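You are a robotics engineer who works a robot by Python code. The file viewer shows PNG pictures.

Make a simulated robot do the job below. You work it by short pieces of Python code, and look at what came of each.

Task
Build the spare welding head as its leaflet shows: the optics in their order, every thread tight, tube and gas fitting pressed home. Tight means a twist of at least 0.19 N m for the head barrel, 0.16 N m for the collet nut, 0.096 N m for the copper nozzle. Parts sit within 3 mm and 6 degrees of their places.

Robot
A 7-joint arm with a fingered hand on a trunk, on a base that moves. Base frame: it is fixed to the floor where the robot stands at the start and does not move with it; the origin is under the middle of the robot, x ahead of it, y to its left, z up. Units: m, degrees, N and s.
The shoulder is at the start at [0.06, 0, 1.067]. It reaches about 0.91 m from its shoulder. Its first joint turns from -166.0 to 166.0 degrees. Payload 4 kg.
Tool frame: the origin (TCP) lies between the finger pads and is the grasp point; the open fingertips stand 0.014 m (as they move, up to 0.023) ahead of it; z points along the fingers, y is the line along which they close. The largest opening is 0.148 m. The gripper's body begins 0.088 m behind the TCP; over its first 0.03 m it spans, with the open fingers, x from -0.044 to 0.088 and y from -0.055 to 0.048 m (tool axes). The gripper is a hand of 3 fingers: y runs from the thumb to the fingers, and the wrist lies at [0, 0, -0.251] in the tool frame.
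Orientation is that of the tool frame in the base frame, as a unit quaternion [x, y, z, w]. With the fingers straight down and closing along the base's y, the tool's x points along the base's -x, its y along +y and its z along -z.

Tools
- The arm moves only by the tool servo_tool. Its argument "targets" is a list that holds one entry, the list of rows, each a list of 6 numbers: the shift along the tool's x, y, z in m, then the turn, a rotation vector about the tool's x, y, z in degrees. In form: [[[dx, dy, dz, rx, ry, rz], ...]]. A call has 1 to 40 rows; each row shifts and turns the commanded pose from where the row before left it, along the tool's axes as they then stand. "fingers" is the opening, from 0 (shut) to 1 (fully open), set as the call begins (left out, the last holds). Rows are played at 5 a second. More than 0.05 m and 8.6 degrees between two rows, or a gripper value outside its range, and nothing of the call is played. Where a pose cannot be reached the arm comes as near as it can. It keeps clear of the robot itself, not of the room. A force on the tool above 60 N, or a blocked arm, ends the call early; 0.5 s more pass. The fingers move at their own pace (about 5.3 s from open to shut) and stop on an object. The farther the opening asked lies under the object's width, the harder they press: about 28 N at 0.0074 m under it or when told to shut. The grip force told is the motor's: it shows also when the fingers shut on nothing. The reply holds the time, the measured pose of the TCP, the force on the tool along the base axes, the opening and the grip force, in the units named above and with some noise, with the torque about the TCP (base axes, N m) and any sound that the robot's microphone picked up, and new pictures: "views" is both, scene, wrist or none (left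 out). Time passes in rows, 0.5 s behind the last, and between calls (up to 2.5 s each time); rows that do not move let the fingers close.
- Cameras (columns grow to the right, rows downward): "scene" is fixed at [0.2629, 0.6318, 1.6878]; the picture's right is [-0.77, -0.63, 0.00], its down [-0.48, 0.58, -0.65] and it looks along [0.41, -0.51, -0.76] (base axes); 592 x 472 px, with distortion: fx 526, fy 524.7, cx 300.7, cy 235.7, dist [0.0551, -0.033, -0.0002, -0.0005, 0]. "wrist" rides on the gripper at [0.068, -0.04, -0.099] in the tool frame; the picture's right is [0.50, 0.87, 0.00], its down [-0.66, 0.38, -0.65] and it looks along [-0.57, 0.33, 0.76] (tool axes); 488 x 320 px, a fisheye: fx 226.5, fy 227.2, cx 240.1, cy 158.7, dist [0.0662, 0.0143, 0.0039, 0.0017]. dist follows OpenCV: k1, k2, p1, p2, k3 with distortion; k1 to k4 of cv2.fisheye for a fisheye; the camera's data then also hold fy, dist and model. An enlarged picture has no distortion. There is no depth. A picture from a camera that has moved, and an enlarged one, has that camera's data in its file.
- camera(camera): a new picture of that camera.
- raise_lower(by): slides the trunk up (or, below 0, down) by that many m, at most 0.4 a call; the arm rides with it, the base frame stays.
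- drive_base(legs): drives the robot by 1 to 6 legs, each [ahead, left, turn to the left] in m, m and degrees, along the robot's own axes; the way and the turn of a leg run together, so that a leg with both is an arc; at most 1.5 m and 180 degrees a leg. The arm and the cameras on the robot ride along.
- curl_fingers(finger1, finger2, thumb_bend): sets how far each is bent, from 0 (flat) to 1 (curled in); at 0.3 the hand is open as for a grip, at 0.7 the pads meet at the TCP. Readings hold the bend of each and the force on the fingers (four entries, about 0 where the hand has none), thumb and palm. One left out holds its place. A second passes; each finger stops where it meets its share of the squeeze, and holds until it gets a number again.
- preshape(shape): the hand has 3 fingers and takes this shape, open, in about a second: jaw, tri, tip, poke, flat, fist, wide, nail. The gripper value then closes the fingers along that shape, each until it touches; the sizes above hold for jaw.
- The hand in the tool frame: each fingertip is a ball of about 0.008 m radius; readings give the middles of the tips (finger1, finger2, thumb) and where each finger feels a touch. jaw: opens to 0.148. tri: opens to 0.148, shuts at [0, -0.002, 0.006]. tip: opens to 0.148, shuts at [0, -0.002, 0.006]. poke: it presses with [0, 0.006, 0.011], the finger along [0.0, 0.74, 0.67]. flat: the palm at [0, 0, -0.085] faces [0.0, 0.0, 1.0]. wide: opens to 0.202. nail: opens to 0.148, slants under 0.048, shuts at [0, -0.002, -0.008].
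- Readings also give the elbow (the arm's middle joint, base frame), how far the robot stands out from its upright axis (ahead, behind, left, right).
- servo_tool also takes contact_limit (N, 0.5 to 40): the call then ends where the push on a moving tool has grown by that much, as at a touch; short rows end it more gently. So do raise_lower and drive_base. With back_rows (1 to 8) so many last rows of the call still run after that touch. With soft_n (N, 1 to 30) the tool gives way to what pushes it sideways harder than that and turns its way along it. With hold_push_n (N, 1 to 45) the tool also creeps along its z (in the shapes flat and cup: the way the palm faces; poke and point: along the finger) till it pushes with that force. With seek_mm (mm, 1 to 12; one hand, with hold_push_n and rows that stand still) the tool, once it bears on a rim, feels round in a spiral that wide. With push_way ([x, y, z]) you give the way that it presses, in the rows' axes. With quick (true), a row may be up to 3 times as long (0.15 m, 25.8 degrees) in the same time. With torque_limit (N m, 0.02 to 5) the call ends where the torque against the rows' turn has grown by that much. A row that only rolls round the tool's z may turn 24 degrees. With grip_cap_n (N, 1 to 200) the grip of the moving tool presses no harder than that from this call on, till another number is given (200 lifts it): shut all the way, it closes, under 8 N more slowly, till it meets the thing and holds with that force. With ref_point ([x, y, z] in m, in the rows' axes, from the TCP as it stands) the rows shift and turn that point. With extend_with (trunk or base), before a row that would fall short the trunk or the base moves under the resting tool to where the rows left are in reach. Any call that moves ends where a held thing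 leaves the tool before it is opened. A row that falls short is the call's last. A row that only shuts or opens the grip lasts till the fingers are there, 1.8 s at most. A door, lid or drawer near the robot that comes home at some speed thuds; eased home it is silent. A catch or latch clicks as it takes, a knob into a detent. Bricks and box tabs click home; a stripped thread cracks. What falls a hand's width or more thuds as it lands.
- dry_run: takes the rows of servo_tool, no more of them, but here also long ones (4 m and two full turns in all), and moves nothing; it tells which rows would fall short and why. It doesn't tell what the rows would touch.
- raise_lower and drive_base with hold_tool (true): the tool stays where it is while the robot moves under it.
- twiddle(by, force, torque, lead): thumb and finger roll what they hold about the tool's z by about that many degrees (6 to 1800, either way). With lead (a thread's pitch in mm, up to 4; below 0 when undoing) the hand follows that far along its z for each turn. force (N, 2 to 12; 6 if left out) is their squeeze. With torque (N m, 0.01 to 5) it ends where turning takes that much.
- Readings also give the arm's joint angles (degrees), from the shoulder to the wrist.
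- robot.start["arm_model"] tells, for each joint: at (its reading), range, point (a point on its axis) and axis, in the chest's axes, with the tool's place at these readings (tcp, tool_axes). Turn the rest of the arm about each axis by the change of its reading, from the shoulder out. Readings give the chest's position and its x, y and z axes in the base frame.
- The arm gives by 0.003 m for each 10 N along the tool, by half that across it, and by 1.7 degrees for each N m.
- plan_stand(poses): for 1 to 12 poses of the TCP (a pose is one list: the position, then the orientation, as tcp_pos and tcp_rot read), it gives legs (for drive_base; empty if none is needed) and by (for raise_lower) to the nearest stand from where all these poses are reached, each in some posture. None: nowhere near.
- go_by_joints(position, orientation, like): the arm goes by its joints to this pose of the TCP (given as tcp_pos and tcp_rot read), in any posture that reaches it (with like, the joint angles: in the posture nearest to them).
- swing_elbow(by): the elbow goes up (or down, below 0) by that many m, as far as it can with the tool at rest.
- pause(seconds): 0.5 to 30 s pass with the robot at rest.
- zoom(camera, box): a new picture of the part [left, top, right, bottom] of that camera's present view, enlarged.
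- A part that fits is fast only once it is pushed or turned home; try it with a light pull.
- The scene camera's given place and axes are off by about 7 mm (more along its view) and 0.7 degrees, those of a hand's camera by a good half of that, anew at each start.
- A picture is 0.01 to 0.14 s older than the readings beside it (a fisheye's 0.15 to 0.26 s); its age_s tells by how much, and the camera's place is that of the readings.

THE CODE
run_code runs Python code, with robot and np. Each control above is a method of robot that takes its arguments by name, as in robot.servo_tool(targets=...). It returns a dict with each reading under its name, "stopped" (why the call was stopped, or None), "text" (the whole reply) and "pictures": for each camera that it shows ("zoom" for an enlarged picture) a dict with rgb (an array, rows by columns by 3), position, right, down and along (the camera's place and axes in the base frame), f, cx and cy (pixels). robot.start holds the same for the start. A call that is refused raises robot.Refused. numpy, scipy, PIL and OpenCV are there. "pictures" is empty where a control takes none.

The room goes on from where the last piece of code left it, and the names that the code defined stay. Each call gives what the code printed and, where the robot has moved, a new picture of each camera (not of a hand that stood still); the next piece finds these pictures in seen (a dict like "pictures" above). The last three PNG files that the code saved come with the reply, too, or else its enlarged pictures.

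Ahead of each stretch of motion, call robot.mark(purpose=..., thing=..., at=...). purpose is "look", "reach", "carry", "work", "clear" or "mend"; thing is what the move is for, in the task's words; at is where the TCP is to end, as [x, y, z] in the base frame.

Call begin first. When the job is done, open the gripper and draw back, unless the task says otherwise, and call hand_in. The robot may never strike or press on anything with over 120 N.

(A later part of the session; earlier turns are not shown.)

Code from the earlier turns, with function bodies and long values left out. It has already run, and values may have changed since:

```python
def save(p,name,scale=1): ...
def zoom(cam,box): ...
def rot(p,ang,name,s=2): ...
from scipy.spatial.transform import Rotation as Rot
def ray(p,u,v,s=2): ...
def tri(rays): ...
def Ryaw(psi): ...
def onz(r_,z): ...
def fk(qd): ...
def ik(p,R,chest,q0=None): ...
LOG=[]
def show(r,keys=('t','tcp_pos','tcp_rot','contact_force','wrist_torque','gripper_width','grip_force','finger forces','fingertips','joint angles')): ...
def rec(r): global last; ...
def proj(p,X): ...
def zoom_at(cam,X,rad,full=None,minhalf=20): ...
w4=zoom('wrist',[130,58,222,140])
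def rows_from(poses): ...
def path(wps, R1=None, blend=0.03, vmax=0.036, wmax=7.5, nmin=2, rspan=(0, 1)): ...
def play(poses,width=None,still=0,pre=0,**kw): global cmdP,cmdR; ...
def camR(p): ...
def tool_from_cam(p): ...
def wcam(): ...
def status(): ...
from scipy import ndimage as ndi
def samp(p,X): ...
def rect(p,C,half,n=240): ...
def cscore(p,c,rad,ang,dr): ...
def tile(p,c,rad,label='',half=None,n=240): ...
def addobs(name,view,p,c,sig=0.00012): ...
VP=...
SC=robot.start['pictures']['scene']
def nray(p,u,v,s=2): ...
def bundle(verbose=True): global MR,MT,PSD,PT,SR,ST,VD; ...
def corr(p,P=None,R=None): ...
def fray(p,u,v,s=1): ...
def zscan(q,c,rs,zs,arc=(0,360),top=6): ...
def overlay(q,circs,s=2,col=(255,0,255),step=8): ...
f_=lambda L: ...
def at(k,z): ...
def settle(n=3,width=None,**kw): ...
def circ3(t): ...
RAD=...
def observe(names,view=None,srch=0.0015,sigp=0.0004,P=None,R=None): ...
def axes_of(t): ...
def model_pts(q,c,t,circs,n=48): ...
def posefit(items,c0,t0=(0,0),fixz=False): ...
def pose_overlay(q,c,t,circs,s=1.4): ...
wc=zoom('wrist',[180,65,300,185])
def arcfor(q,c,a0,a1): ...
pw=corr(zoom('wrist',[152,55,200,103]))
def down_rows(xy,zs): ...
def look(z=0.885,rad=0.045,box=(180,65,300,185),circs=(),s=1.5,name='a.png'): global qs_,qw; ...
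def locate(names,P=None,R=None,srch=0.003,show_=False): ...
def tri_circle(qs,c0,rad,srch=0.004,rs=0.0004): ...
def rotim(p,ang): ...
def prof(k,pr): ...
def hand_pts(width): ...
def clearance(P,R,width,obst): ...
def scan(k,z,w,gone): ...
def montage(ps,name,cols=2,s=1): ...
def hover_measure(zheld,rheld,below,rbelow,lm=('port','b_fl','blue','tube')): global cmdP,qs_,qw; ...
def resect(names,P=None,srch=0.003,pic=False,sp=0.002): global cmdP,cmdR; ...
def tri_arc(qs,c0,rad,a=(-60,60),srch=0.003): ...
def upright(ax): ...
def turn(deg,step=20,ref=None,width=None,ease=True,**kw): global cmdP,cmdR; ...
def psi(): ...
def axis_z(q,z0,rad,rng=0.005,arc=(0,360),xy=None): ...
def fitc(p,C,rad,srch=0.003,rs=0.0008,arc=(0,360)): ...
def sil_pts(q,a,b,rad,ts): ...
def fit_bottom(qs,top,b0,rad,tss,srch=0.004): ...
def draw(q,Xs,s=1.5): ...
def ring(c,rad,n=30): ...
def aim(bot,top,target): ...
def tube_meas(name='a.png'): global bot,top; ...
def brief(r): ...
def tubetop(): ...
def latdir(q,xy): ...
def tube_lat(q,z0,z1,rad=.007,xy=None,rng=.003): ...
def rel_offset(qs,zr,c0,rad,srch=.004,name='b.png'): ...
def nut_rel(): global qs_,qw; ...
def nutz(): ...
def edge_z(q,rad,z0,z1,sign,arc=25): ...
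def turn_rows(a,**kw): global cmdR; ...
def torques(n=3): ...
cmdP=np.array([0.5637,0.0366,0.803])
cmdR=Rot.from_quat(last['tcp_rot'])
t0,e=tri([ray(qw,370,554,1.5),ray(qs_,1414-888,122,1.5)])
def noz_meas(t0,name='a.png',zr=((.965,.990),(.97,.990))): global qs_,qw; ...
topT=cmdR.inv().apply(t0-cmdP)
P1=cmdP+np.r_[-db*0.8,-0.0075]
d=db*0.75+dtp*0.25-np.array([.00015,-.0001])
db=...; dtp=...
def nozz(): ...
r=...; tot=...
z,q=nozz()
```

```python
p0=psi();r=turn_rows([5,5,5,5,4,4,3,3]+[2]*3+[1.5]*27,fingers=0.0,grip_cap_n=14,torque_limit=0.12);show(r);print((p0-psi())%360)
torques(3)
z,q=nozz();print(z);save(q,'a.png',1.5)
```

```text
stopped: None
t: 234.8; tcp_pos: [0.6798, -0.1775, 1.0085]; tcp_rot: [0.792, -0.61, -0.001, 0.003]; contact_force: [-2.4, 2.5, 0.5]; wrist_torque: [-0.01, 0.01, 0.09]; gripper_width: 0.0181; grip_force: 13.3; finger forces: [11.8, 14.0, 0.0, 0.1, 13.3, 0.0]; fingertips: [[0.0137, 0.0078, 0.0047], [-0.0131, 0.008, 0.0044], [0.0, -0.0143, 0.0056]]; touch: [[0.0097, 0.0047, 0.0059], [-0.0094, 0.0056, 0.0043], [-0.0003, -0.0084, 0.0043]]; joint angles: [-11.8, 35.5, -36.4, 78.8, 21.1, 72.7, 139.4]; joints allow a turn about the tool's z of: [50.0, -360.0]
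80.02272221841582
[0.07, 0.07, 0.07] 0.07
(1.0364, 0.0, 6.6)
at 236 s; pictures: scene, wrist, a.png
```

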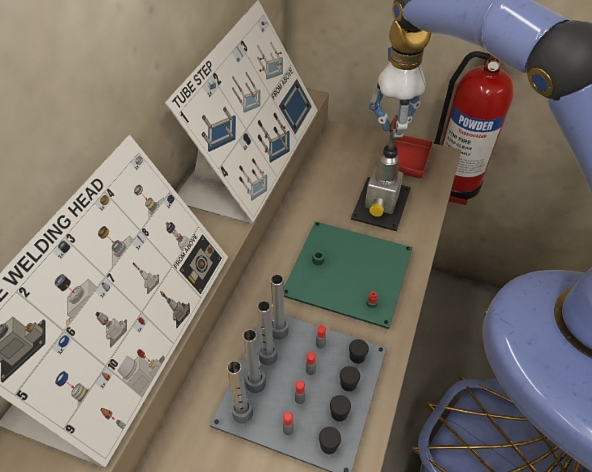

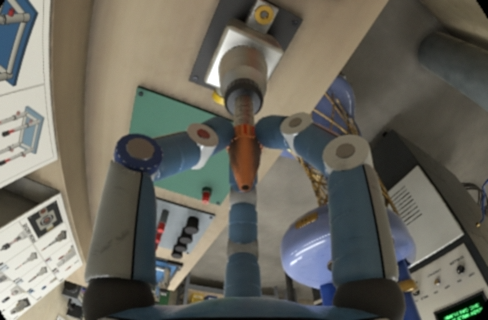

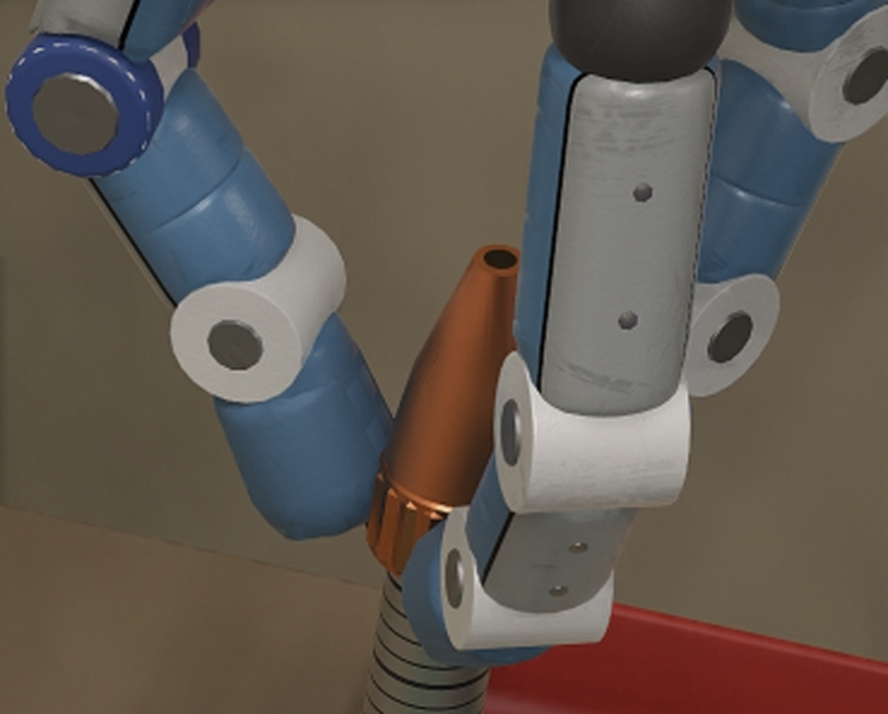

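```python
def closeups(): return [zoom('wrist',(222,100,268,146)),zoom_at('scene',at('rim',.985),.02,SC,minhalf=22)]
A0=closeups()
p0=psi();r=turn_rows([1.2]*5,torque_limit=0.07);brief(r);print((p0-psi())%360)
torques(2)
A1=closeups();montage([A0[0],A0[1],A1[0],A1[1]],'a.png',2,1.4)
```

```text
{'t': 238.1, 'tcp_pos': [0.6795, -0.1778, 1.0086], 'contact_force': [1.6, 2.4, 0.8], 'wrist_torque': [0.0, 0.04, 0.06], 'gripper_width': 0.0181, 'finger forces': [10.0, 13.1, 0.0, 0.1, 13.0, 0.1], 'joint angles': [-12.9, 35.6, -37.9, 79.3, 21.6, 72.4, 145.2]}
6.194496403080336
[0.03, 0.05] 0.04
at 239 s; pictures: scene, wrist, a.png
```

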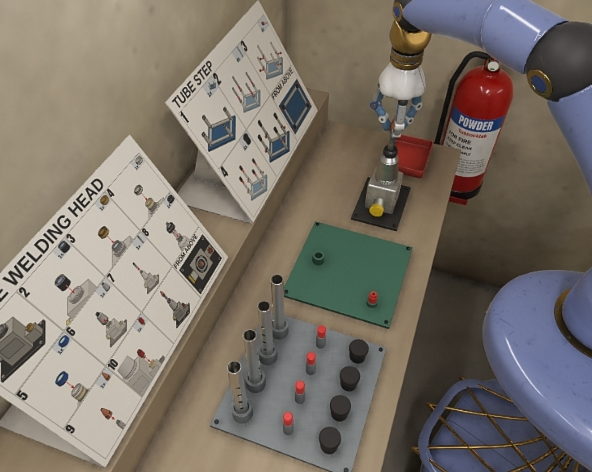

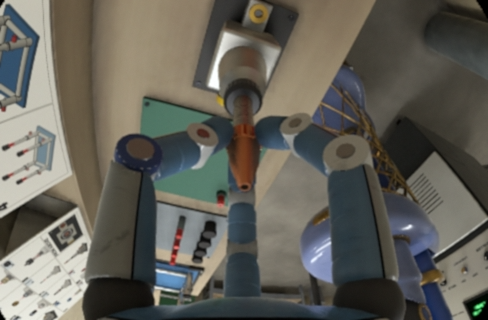

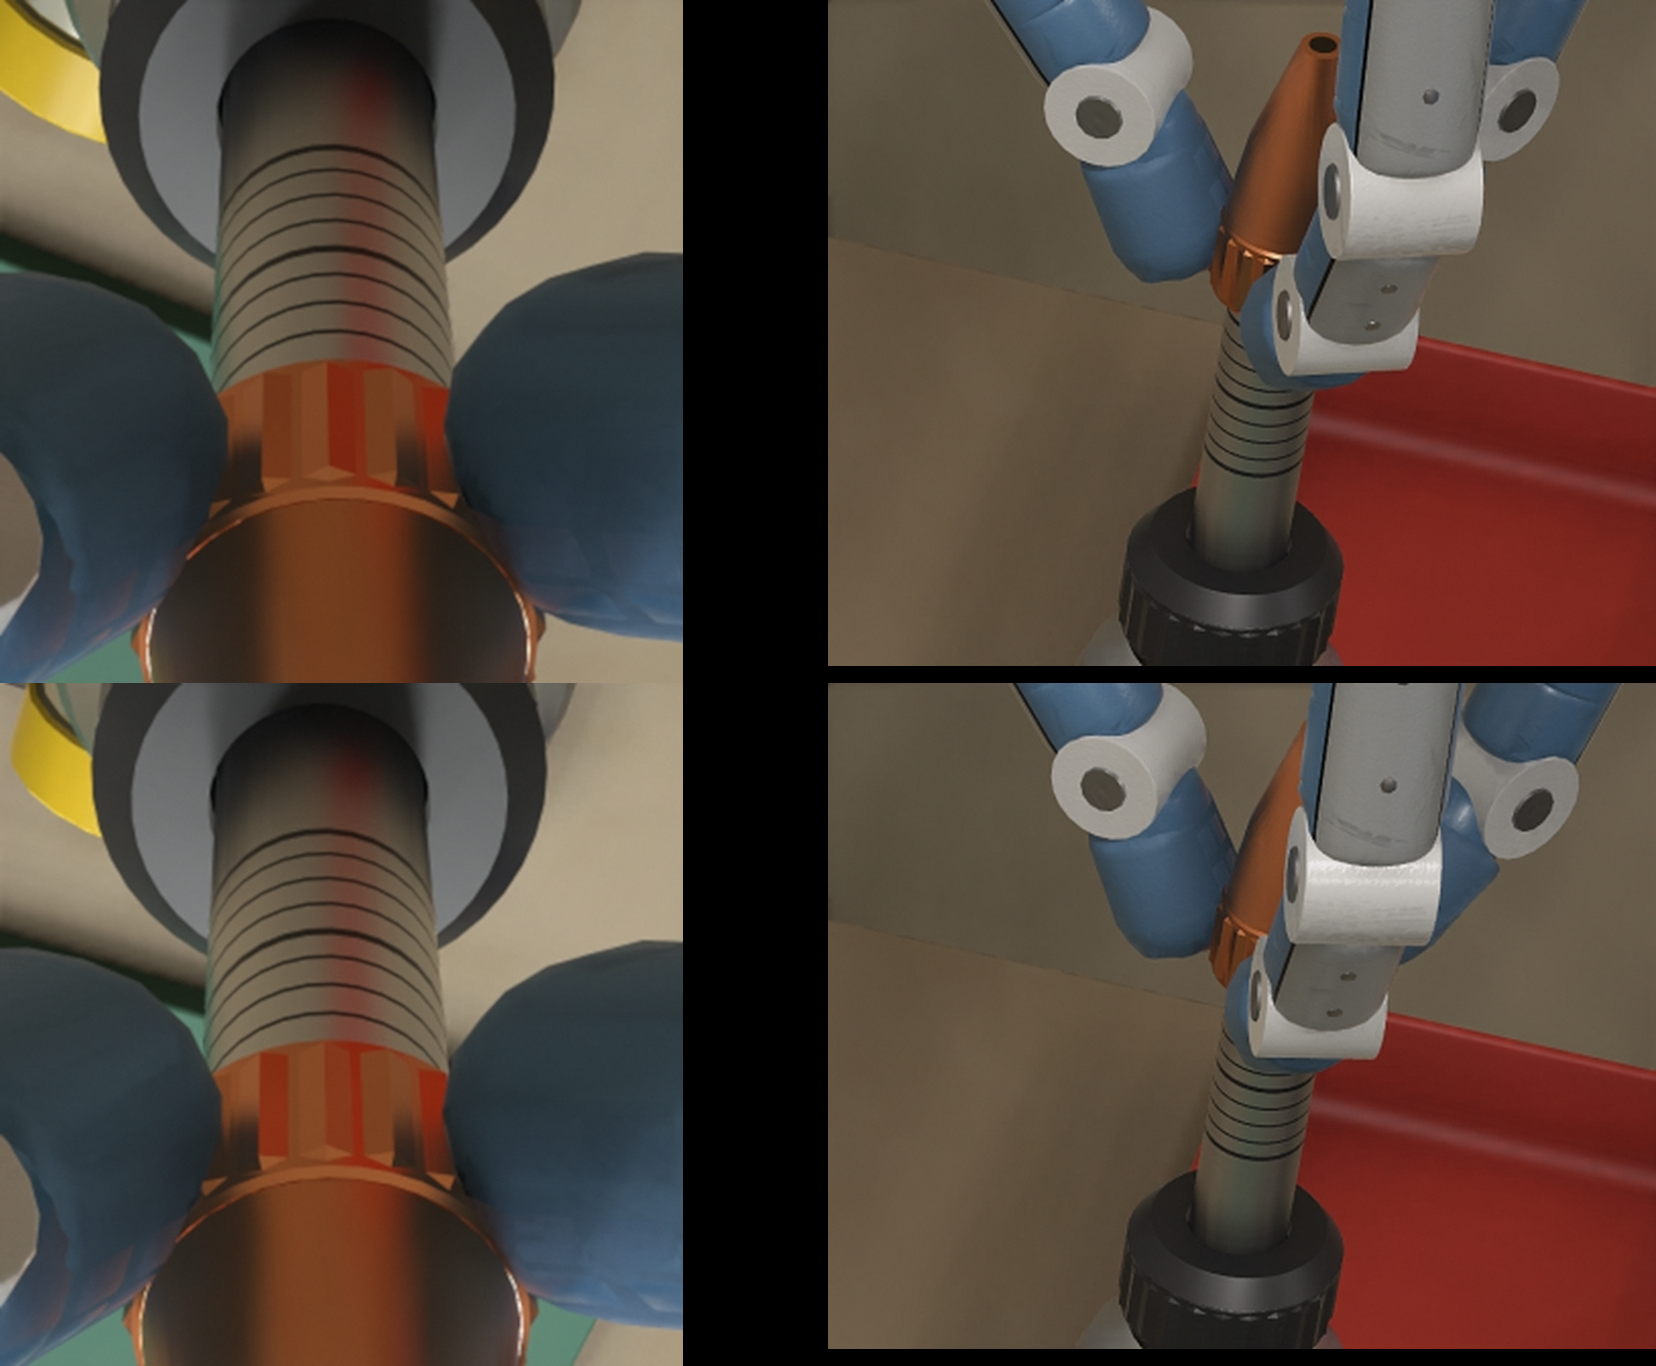

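```python
import matplotlib
def facet(p,dbg=None):
    g=p['rgb'].astype(float).mean(-1);g=ndi.gaussian_filter(g,(0.7,1.0));H,W=g.shape
    D=ndi.gaussian_filter1d(np.log(g+5),1.3,axis=0,order=2)
    xc=dbg;col=D[:,xc];ys=[y for y in range(95,245) if col[y]==col[y-6:y+7].max() and col[y]>0.02];out=[]
    for y0 in ys:
        pts=[]
        for sgn in(1,-1):
            y=y0;dy=0
            for x in range(xc if sgn>0 else xc-1,xc+sgn*60,sgn):
                yy=int(round(y+dy));k=yy-2+D[yy-2:yy+3,x].argmax();a,b,c=D[k-1:k+2,x];yn=k+0.5*(a-c)/(a-2*b+c);dy=0.8*dy+0.2*(yn-y);y=yn;pts.append((x,y))
        out.append(np.array(sorted(pts)))
    return out
def phase(p,xc):
    R=facet(p,xc);A=[];E=[]
    for pts in R:
        x,y=pts.T;ym=y.min();w=np.interp(ym,[103,236],[79.5,86]);x0=xc+np.interp(ym,[103,236],[-1.5,2.5])
        a=np.arcsin((x-x0)/w);M=np.c_[np.ones_like(a),np.cos(a),np.sin(a),np.cos(2*a),np.sin(2*a)];e=y-M@np.linalg.lstsq(M,y,rcond=None)[0];A.append(a);E.append(e)
    A=np.concatenate(A);E=np.concatenate(E)
    return len(R),[(n,round(abs(np.mean(E*np.exp(-1j*n*A)))*2,3),round(np.degrees(np.angle(np.mean(E*np.exp(-1j*n*A))))/n,2)) for n in(12,16,20,24,28,32,40,48)]
for p,xc in((A0[0],236),(A1[0],232)): n,o=phase(p,xc);print(n,f_(o))
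print([ (l['t'],l['heard']) for l in LOG if 'heard' in l])
montage([A0[0]['rgb'][80:270,140:330],A1[0]['rgb'][80:270,136:326]],'a.png',2,4.5)
```

```text
Traceback (most recent call last):
  File "code77", line 2, in <module>
    import matplotlib
ModuleNotFoundError: No module named 'matplotlib'
at 239 s; pictures: none, as the robot has not moved
```

```python
def facet(p,xc):
    g=p['rgb'].astype(float).mean(-1);g=ndi.gaussian_filter(g,(0.7,1.0));H,W=g.shape
    D=ndi.gaussian_filter1d(np.log(g+5),1.3,axis=0,order=2)
    col=D[:,xc];ys=[y for y in range(95,245) if col[y]==col[y-6:y+7].max() and col[y]>0.02];out=[]
    for y0 in ys:
        pts=[]
        for sgn in(1,-1):
            y=y0;dy=0
            for x in range(xc if sgn>0 else xc-1,xc+sgn*60,sgn):
                yy=int(round(y+dy));k=yy-2+D[yy-2:yy+3,x].argmax();a,b,c=D[k-1:k+2,x];yn=k+0.5*(a-c)/(a-2*b+c);dy=0.8*dy+0.2*(yn-y);y=yn;pts.append((x,y))
        out.append(np.array(sorted(pts)))
    return out
def phase(p,xc):
    R=facet(p,xc);A=[];E=[]
    for pts in R:
        x,y=pts.T;ym=y.min();w=np.interp(ym,[103,236],[79.5,86]);x0=xc+np.interp(ym,[103,236],[-1.5,2.5])
        a=np.arcsin((x-x0)/w);M=np.c_[np.ones_like(a),np.cos(a),np.sin(a),np.cos(2*a),np.sin(2*a)];e=y-M@np.linalg.lstsq(M,y,rcond=None)[0];A.append(a);E.append(e)
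    A=np.concatenate(A);E=np.concatenate(E)
    return len(R),[(n,round(abs(np.mean(E*np.exp(-1j*n*A)))*2,3),round(np.degrees(np.angle(np.mean(E*np.exp(-1j*n*A))))/n,2)) for n in(12,16,20,24,28,32,40,48)]
for p,xc in((A0[0],236),(A1[0],232)): n,o=phase(p,xc);print(n,f_(o))
print([ (l['t'],l['heard']) for l in LOG if 'heard' in l])
montage([A0[0]['rgb'][80:270,140:330],A1[0]['rgb'][80:270,136:326]],'a.png',2,4.5)
```

```text
8 [(12.0, 0.009, 6.72), (16.0, 0.011, -7.26), (20.0, 0.021, 3.6), (24.0, 0.031, -3.81), (28.0, 0.112, 3.16), (32.0, 0.071, 2.87), (40.0, 0.011, 2.47), (48.0, 0.007, 2.25)]
8 [(12.0, 0.011, 5.0), (16.0, 0.009, -3.11), (20.0, 0.016, 4.5), (24.0, 0.029, -2.7), (28.0, 0.107, 3.58), (32.0, 0.073, 3.18), (40.0, 0.013, 3.16), (48.0, 0.009, 2.5)]
[(118.4, 'snap')]
at 239 s; pictures: a.png
```

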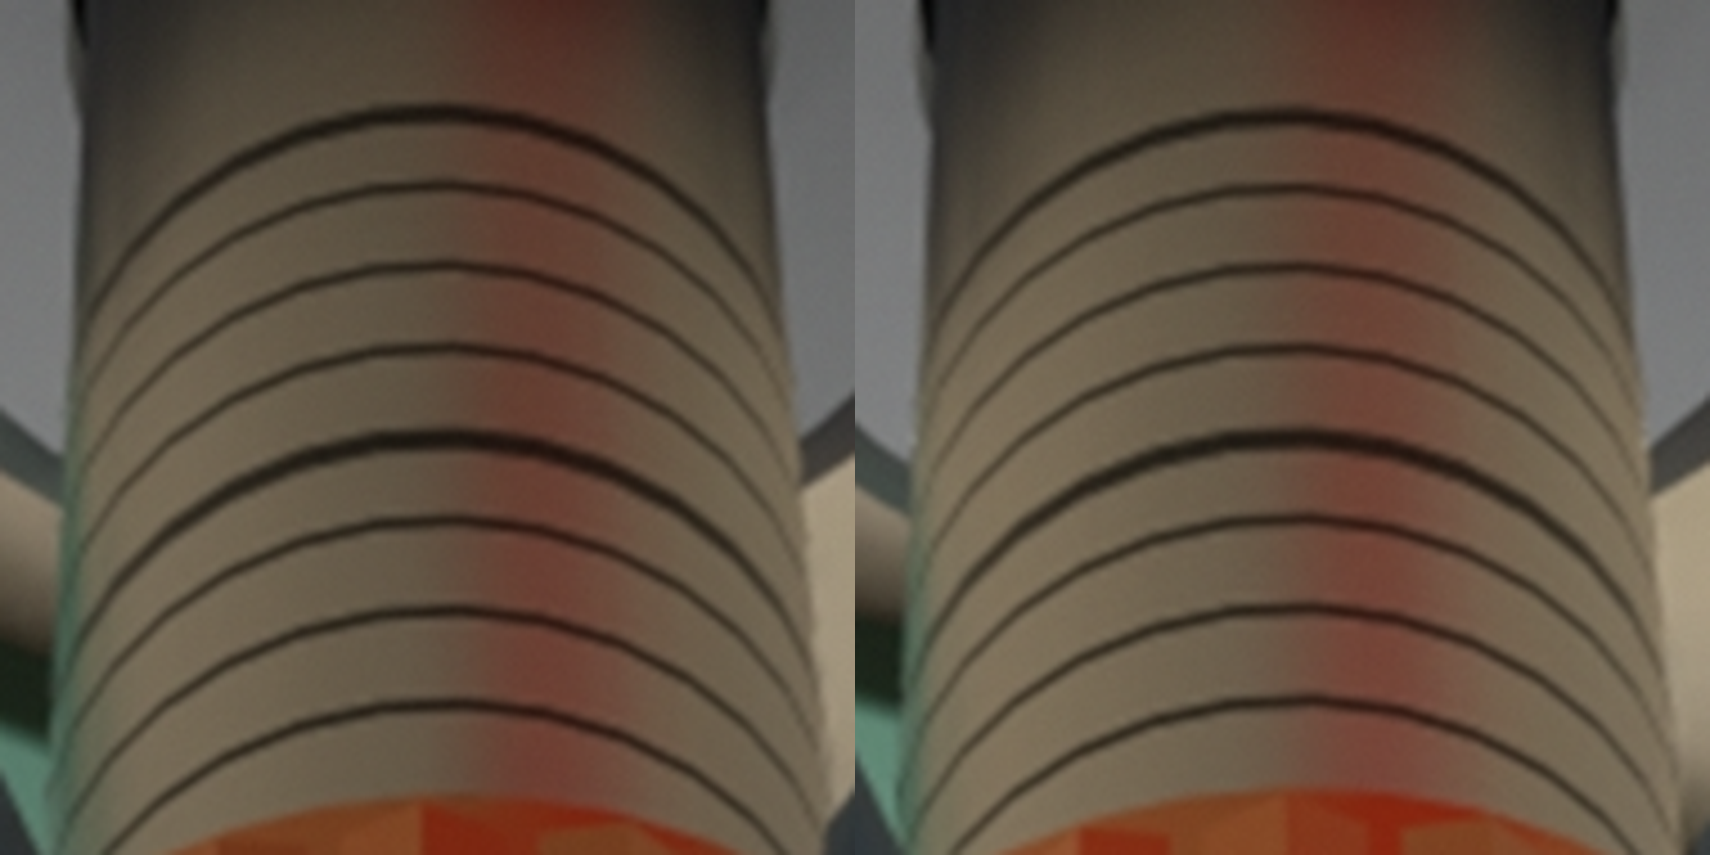

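```python
def tube_phase():
    p=zoom('wrist',(222,100,268,146));g=p['rgb'].astype(float).mean(-1)
    R=facet(p,234);xs=[]
    for pts in R:
        c=np.polyfit(pts[:,0],pts[:,1],2);xs.append(-c[1]/2/c[0])
    xc=int(round(np.median(xs)));n,o=phase(p,xc);return xc,n,f_(o)[4],p
print(tube_phase()[:3])
p0=psi();r=turn_rows([0]*5+[1.2]*5,hold_push_n=15,fingers=0.0,grip_cap_n=18,torque_limit=0.10);brief(r);print((p0-psi())%360)
torques(2);brief(last)
t=tube_phase();print(t[:3]);montage([t[3],zoom_at('scene',at('rim',.985),.02,SC,minhalf=22)],'a.png',2,1.4)
```

```text
(232, 8, (28.0, 0.108, 3.57))
{'t': 241.7, 'tcp_pos': [0.6809, -0.1771, 1.0052], 'contact_force': [0.9, 3.9, 14.9], 'wrist_torque': [0.04, -0.01, 0.08], 'gripper_width': 0.0193, 'finger forces': [15.5, 19.0, 0.0, 0.0, 18.8, 0.0], 'joint angles': [-13.4, 35.9, -39.0, 80.0, 23.0, 71.7, 150.2]}
6.005615473918127
[0.05, 0.06] 0.055
{'t': 242.7, 'tcp_pos': [0.6812, -0.1772, 1.005], 'contact_force': [0.0, 2.5, 14.9], 'mean force': [0.07, 3.16, 14.08], 'wrist_torque': [0.02, 0.02, 0.06], 'gripper_width': 0.0185, 'finger forces': [15.7, 19.8, 0.1, 0.0, 18.7, 0.0], 'joint angles': [-13.4, 36.1, -39.0, 79.8, 23.0, 71.8, 150.2]}
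(238, 7, (28.0, 0.111, 4.88))
at 243 s; pictures: scene, wrist, a.png
```

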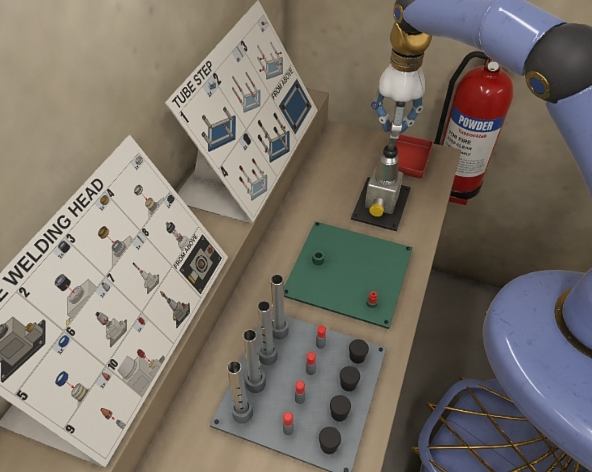

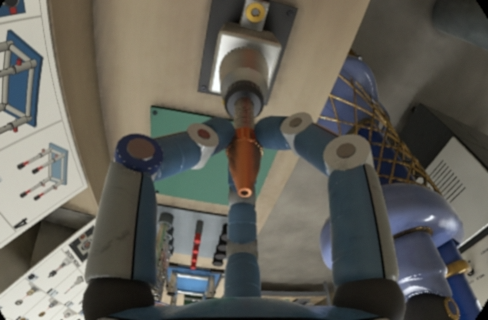

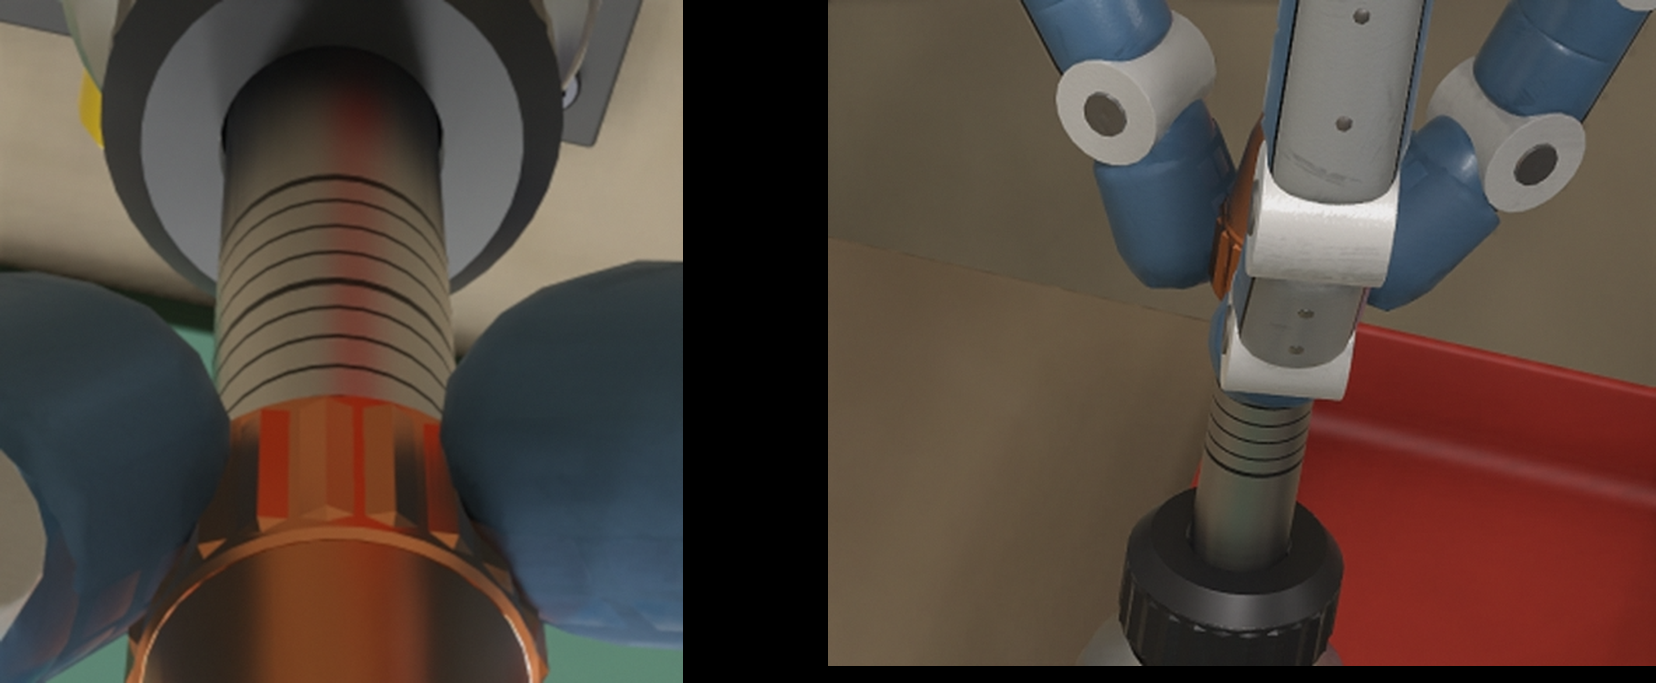

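```python
cmdP=np.array(last['tcp_pos'])
r=play(down_rows(cmdP,cmdP[2]+np.array([.003,.006])));brief(r)
r=settle(1,width=0.029);r=turn(-292,24);brief(r)
z,q=nozz();print(psi(),z)
qn1=nutz()[1]
PT['ntop']=np.array([0.681,-0.1786,z[0]])
resect(['port','b_fl','ntop'],srch=0.005,pic=True)
import glob,os
fs=sorted(glob.glob('*_zoom.png'),key=os.path.getmtime);print(len(fs),fs[-3:])
save(qn1,'a.png',1.5)
```

```text
{'t': 243.6, 'tcp_pos': [0.6803, -0.1773, 1.0075], 'contact_force': [0.0, 4.1, 1.8], 'wrist_torque': [0.03, 0.02, 0.02], 'gripper_width': 0.0182, 'finger forces': [13.1, 18.5, 0.0, 0.0, 16.8, 0.0], 'joint angles': [-13.3, 36.0, -39.0, 79.5, 22.9, 72.3, 150.3]}
{'t': 248.8, 'tcp_pos': [0.6786, -0.1788, 1.0043], 'contact_force': [0.6, -0.4, 0.1], 'wrist_torque': [0.0, 0.01, -0.01], 'gripper_width': 0.0282, 'finger forces': [0.0, 0.0, 0.1, 0.1, 0.0, 0.0], 'joint angles': [25.7, 32.5, 21.3, 79.7, -11.9, 70.1, -118.2]}
24.709645546324907 (1.0362, 0.0, 4.7)
resect [ 0.681  -0.1788  1.0052] rot [ 0.14  0.06 23.9 ] res [1.2  1.   0.07]
0 []
at 249 s; pictures: scene, wrist, l.png, a.png
```

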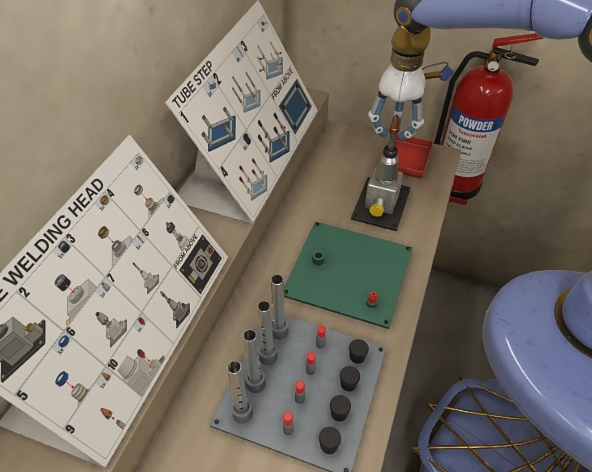

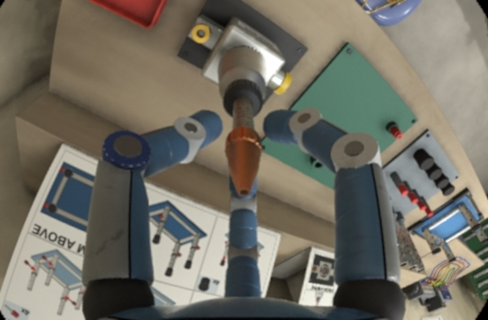

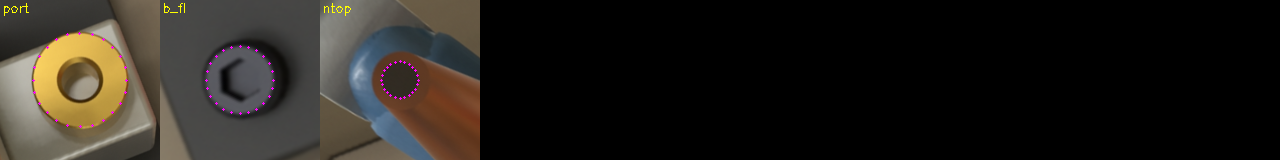

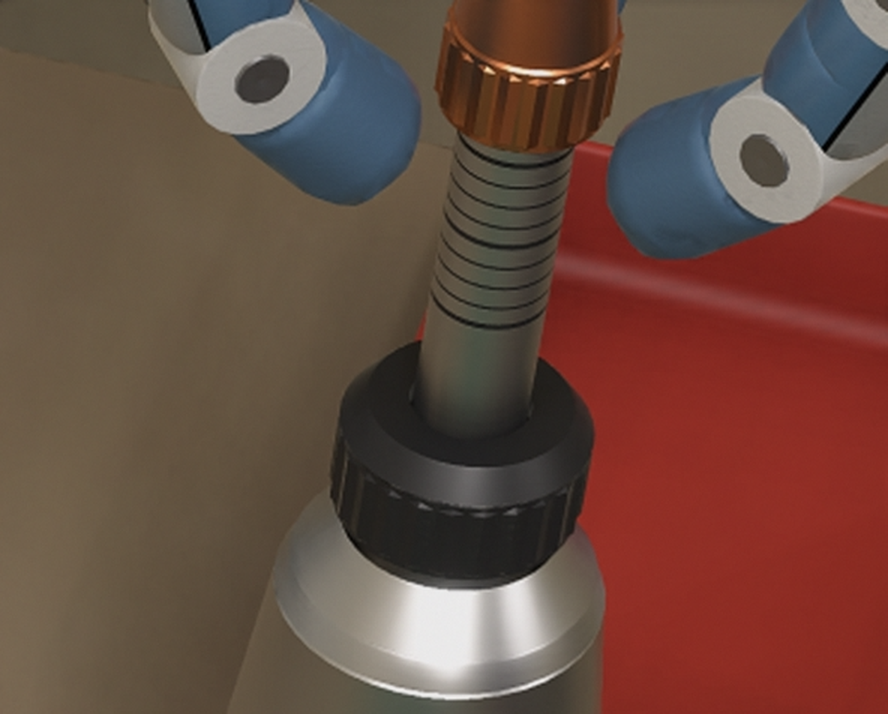

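```python
cmdR=Rot.from_quat(last['tcp_rot'])
r=play([(np.r_[0.6812,-0.179,1.009],cmdR)],width=0.0,grip_cap_n=14,still=3);brief(r)
ta=tube_phase();print(ta[:3])
p0=psi();r=turn_rows([24]*3,torque_limit=0.11);brief(r);print((p0-psi())%360)
tb=tube_phase();print(tb[:3]);montage([ta[3],tb[3]],'a.png',2,1.6)
```

```text
{'t': 250.1, 'tcp_pos': [0.6787, -0.179, 1.0084], 'contact_force': [0.4, -0.1, 0.4], 'mean force': [-0.44, -0.6, 0.09], 'wrist_torque': [-0.01, 0.02, 0.02], 'gripper_width': 0.0152, 'finger forces': [9.8, 8.3, 0.1, 0.0, 9.7, 0.0], 'joint angles': [25.6, 32.4, 21.3, 79.3, -11.8, 70.6, -118.0]}
(226, 8, (28.0, 0.107, 4.58))
{'t': 251.6, 'stopped': 'stopped in row 3: the torque grew by the amount asked; the commanded pose is now the measured one', 'tcp_pos': [0.6783, -0.1767, 1.0088], 'contact_force': [-3.8, 2.0, -0.9], 'wrist_torque': [-0.02, 0.03, 0.22], 'gripper_width': 0.0153, 'finger forces': [15.4, 17.7, 0.0, 0.0, 14.5, 0.0], 'joint angles': [15.9, 30.9, 6.6, 79.8, -3.6, 69.6, -51.6]}
72.09957146830705
Traceback (most recent call last):
  File "code81", line 6, in <module>
    tb=tube_phase();print(tb[:3]);montage([ta[3],tb[3]],'a.png',2,1.6)
  File "code79", line 7, in tube_phase
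    xc=int(round(np.median(xs)));n,o=phase(p,xc);return xc,n,f_(o)[4],p
                                     ~~~~~^^^^^^
  File "code78", line 15, in phase
    R=facet(p,xc);A=[];E=[]
  File "code78", line 11, in facet
    yy=int(round(y+dy));k=yy-2+D[yy-2:yy+3,x].argmax();a,b,c=D[k-1:k+2,x];yn=k+0.5*(a-c)/(a-2*b+c);dy=0.8*dy+0.2*(yn-y);y=yn;pts.append((x,y))
                               ~~~~~~~~~~~~~~~~~~~~~^^
ValueError: attempt to get argmax of an empty sequence
at 252 s; pictures: scene, wrist, 666_zoom.png, 668_zoom.png
```

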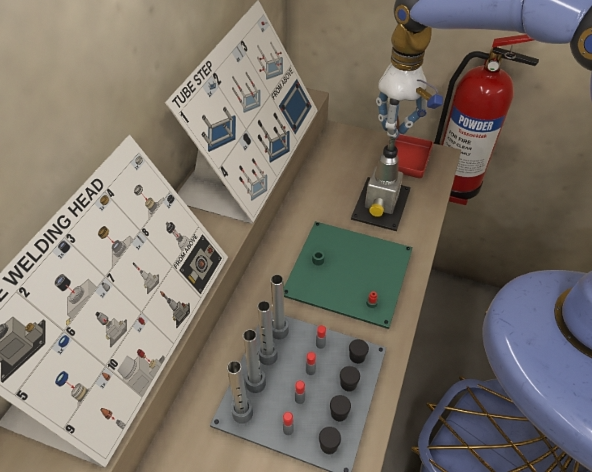

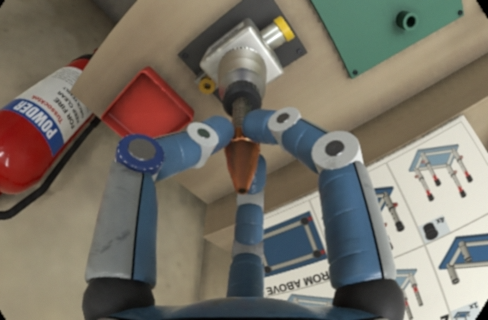

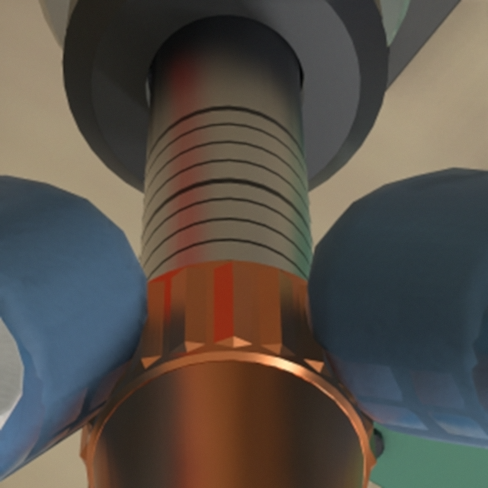

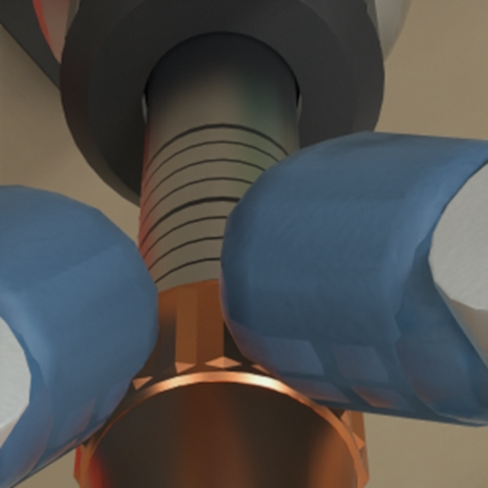

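```python
print(last['text'])
z,q=nozz();print(z);montage([q,zoom('wrist',(190,80,300,210))],'a.png',2,1.5)
```

```text
t: 251.6
tcp_pos: [0.6783, -0.1767, 1.0088]
tcp_rot: [0.402, 0.916, 0.0, -0.001]
contact_force: [-3.8, 2.0, -0.9]
wrist_torque: [-0.02, 0.03, 0.22]
gripper_width: 0.0153
grip_force: 14.1
shape: tip
bend: [0.68, 0.66, 0.66]
finger forces: [15.4, 17.7, 0.0, 0.0, 14.5, 0.0]
fingertips: [[0.0132, 0.0018, 0.0059], [-0.0111, 0.0121, 0.0048], [0.0002, -0.0146, 0.006]]
touch: [[0.0082, 0.0018, 0.0044], [-0.0096, 0.0081, 0.0045], [-0.0003, -0.0091, 0.0062]]
joint angles: [15.9, 30.9, 6.6, 79.8, -3.6, 69.6, -51.6]
elbow: [0.3679, -0.1263, 1.3387]
joints allow a turn about the tool's z of: [260.0, -150.0]
trunk travel left (down, up): [-0.503, 0.087]
robot x, y, heading: [0.1085, -0.0736, -0.0]
stands out: [0.628, 0.343, 0.323, 0.323]
chest position: [0.1089, -0.0734, 1.067]
chest axes: [[1.0, 0.0, 0.0002], [0.0, 1.0, -0.0002], [-0.0002, 0.0002, 1.0]]
stopped in row 3: the torque grew by the amount asked; the commanded pose is now the measured one
(1.034, 3.8, 2.7)
at 252 s; pictures: a.png
```

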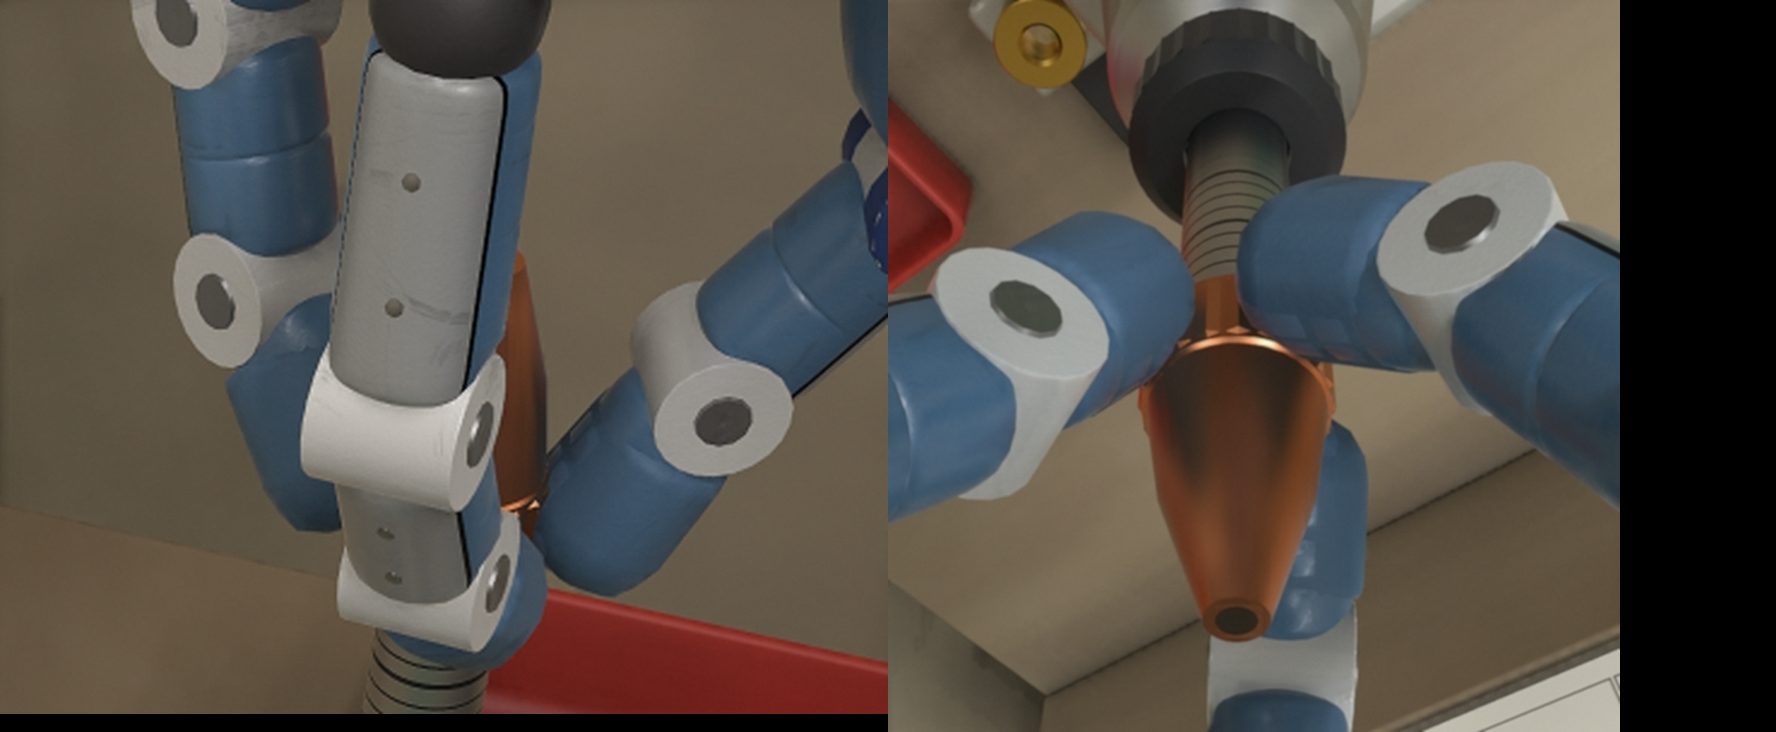

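```python
torques(2);show(last)
```

```text
[0.2, 0.2] 0.2
stopped: None
t: 252.6; tcp_pos: [0.6779, -0.1762, 1.009]; tcp_rot: [0.402, 0.916, 0.0, -0.001]; contact_force: [-4.6, 2.0, -0.2]; mean force: [-4.07, 2.7, 0.23]; wrist_torque: [0.0, 0.01, 0.2]; gripper_width: 0.0161; grip_force: 14.5; finger forces: [14.8, 17.6, 0.1, 0.0, 14.1, 0.1]; fingertips: [[0.0124, 0.0036, 0.0044], [-0.0125, 0.0119, 0.0047], [0.0002, -0.0146, 0.006]]; touch: [[0.0071, 0.0034, 0.005], [-0.0095, 0.0084, 0.0048], [0.0007, -0.0101, 0.0058]]; joint angles: [15.9, 30.9, 6.6, 79.8, -3.5, 69.7, -51.7]
at 253 s; pictures: scene, wrist
```

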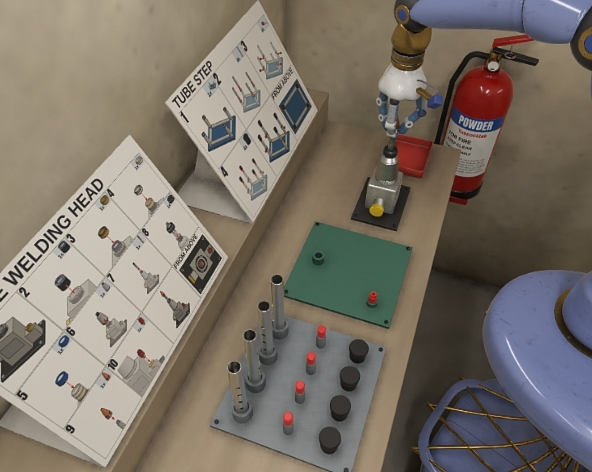

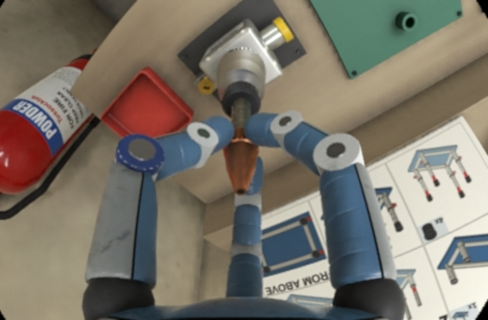

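```python
robot.mark(purpose='clear',thing='copper nozzle',at=[0.681,-0.1785,1.08])
r=settle(1,width=0.031);show(r)
U=np.array([0.9415,0.337,0]);V=np.array([-0.337,0.9415,0]);C0=np.r_[0.6806,-0.1781,0]
print((PT['port']-C0)@U,(PT['port']-C0)@V,PT['port'])
def boxpts(hu,hv,z): 
    t=np.linspace(-1,1,14);return np.vstack([C0+np.outer(t*hu,U)+s*hv*V for s in(-1,1)]+[C0+np.outer(t*hv,V)+s*hu*U for s in(-1,1)])+[0,0,z]
q4=corr(w4,VP[1][0]+VD[1][:3]/1000,VP[1][1]);pw=corr(pw,VP[4][0]+VD[4][:3]/1000,VP[4][1]);qc=corr(wc,VP[4][0]+VD[4][:3]/1000,VP[4][1])
B=[boxpts(.031,.035,.8635),boxpts(.031,.035,.787)]
montage([draw(q4,B,1.3),draw(qc,B,1.3),draw(corr(zoom_at('scene',at('rim',.84),.07,SC)),B,1.05)],'a.png',3)
```

```text
stopped: None
t: 254.8; tcp_pos: [0.6785, -0.1763, 1.0081]; tcp_rot: [0.401, 0.916, 0.001, 0.0]; contact_force: [-0.2, -1.2, 0.6]; mean force: [-0.64, 0.63, 0.23]; wrist_torque: [0.02, 0.02, 0.01]; gripper_width: 0.0318; grip_force: 0.0; finger forces: [0.0, 0.0, 0.0, 0.0, 0.0, 0.0]; fingertips: [[0.0204, 0.0113, 0.0055], [-0.0213, 0.0117, 0.0062], [0.0001, -0.0226, 0.0058]]; joint angles: [15.8, 30.6, 6.6, 80.2, -3.6, 69.4, -51.5]; joints allow a turn about the tool's z of: [260.0, -150.0]
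0.00010821192726059682 -0.05784164167218011 [ 0.7002 -0.2325  0.8283]
at 255 s; pictures: scene, wrist, a.png
```

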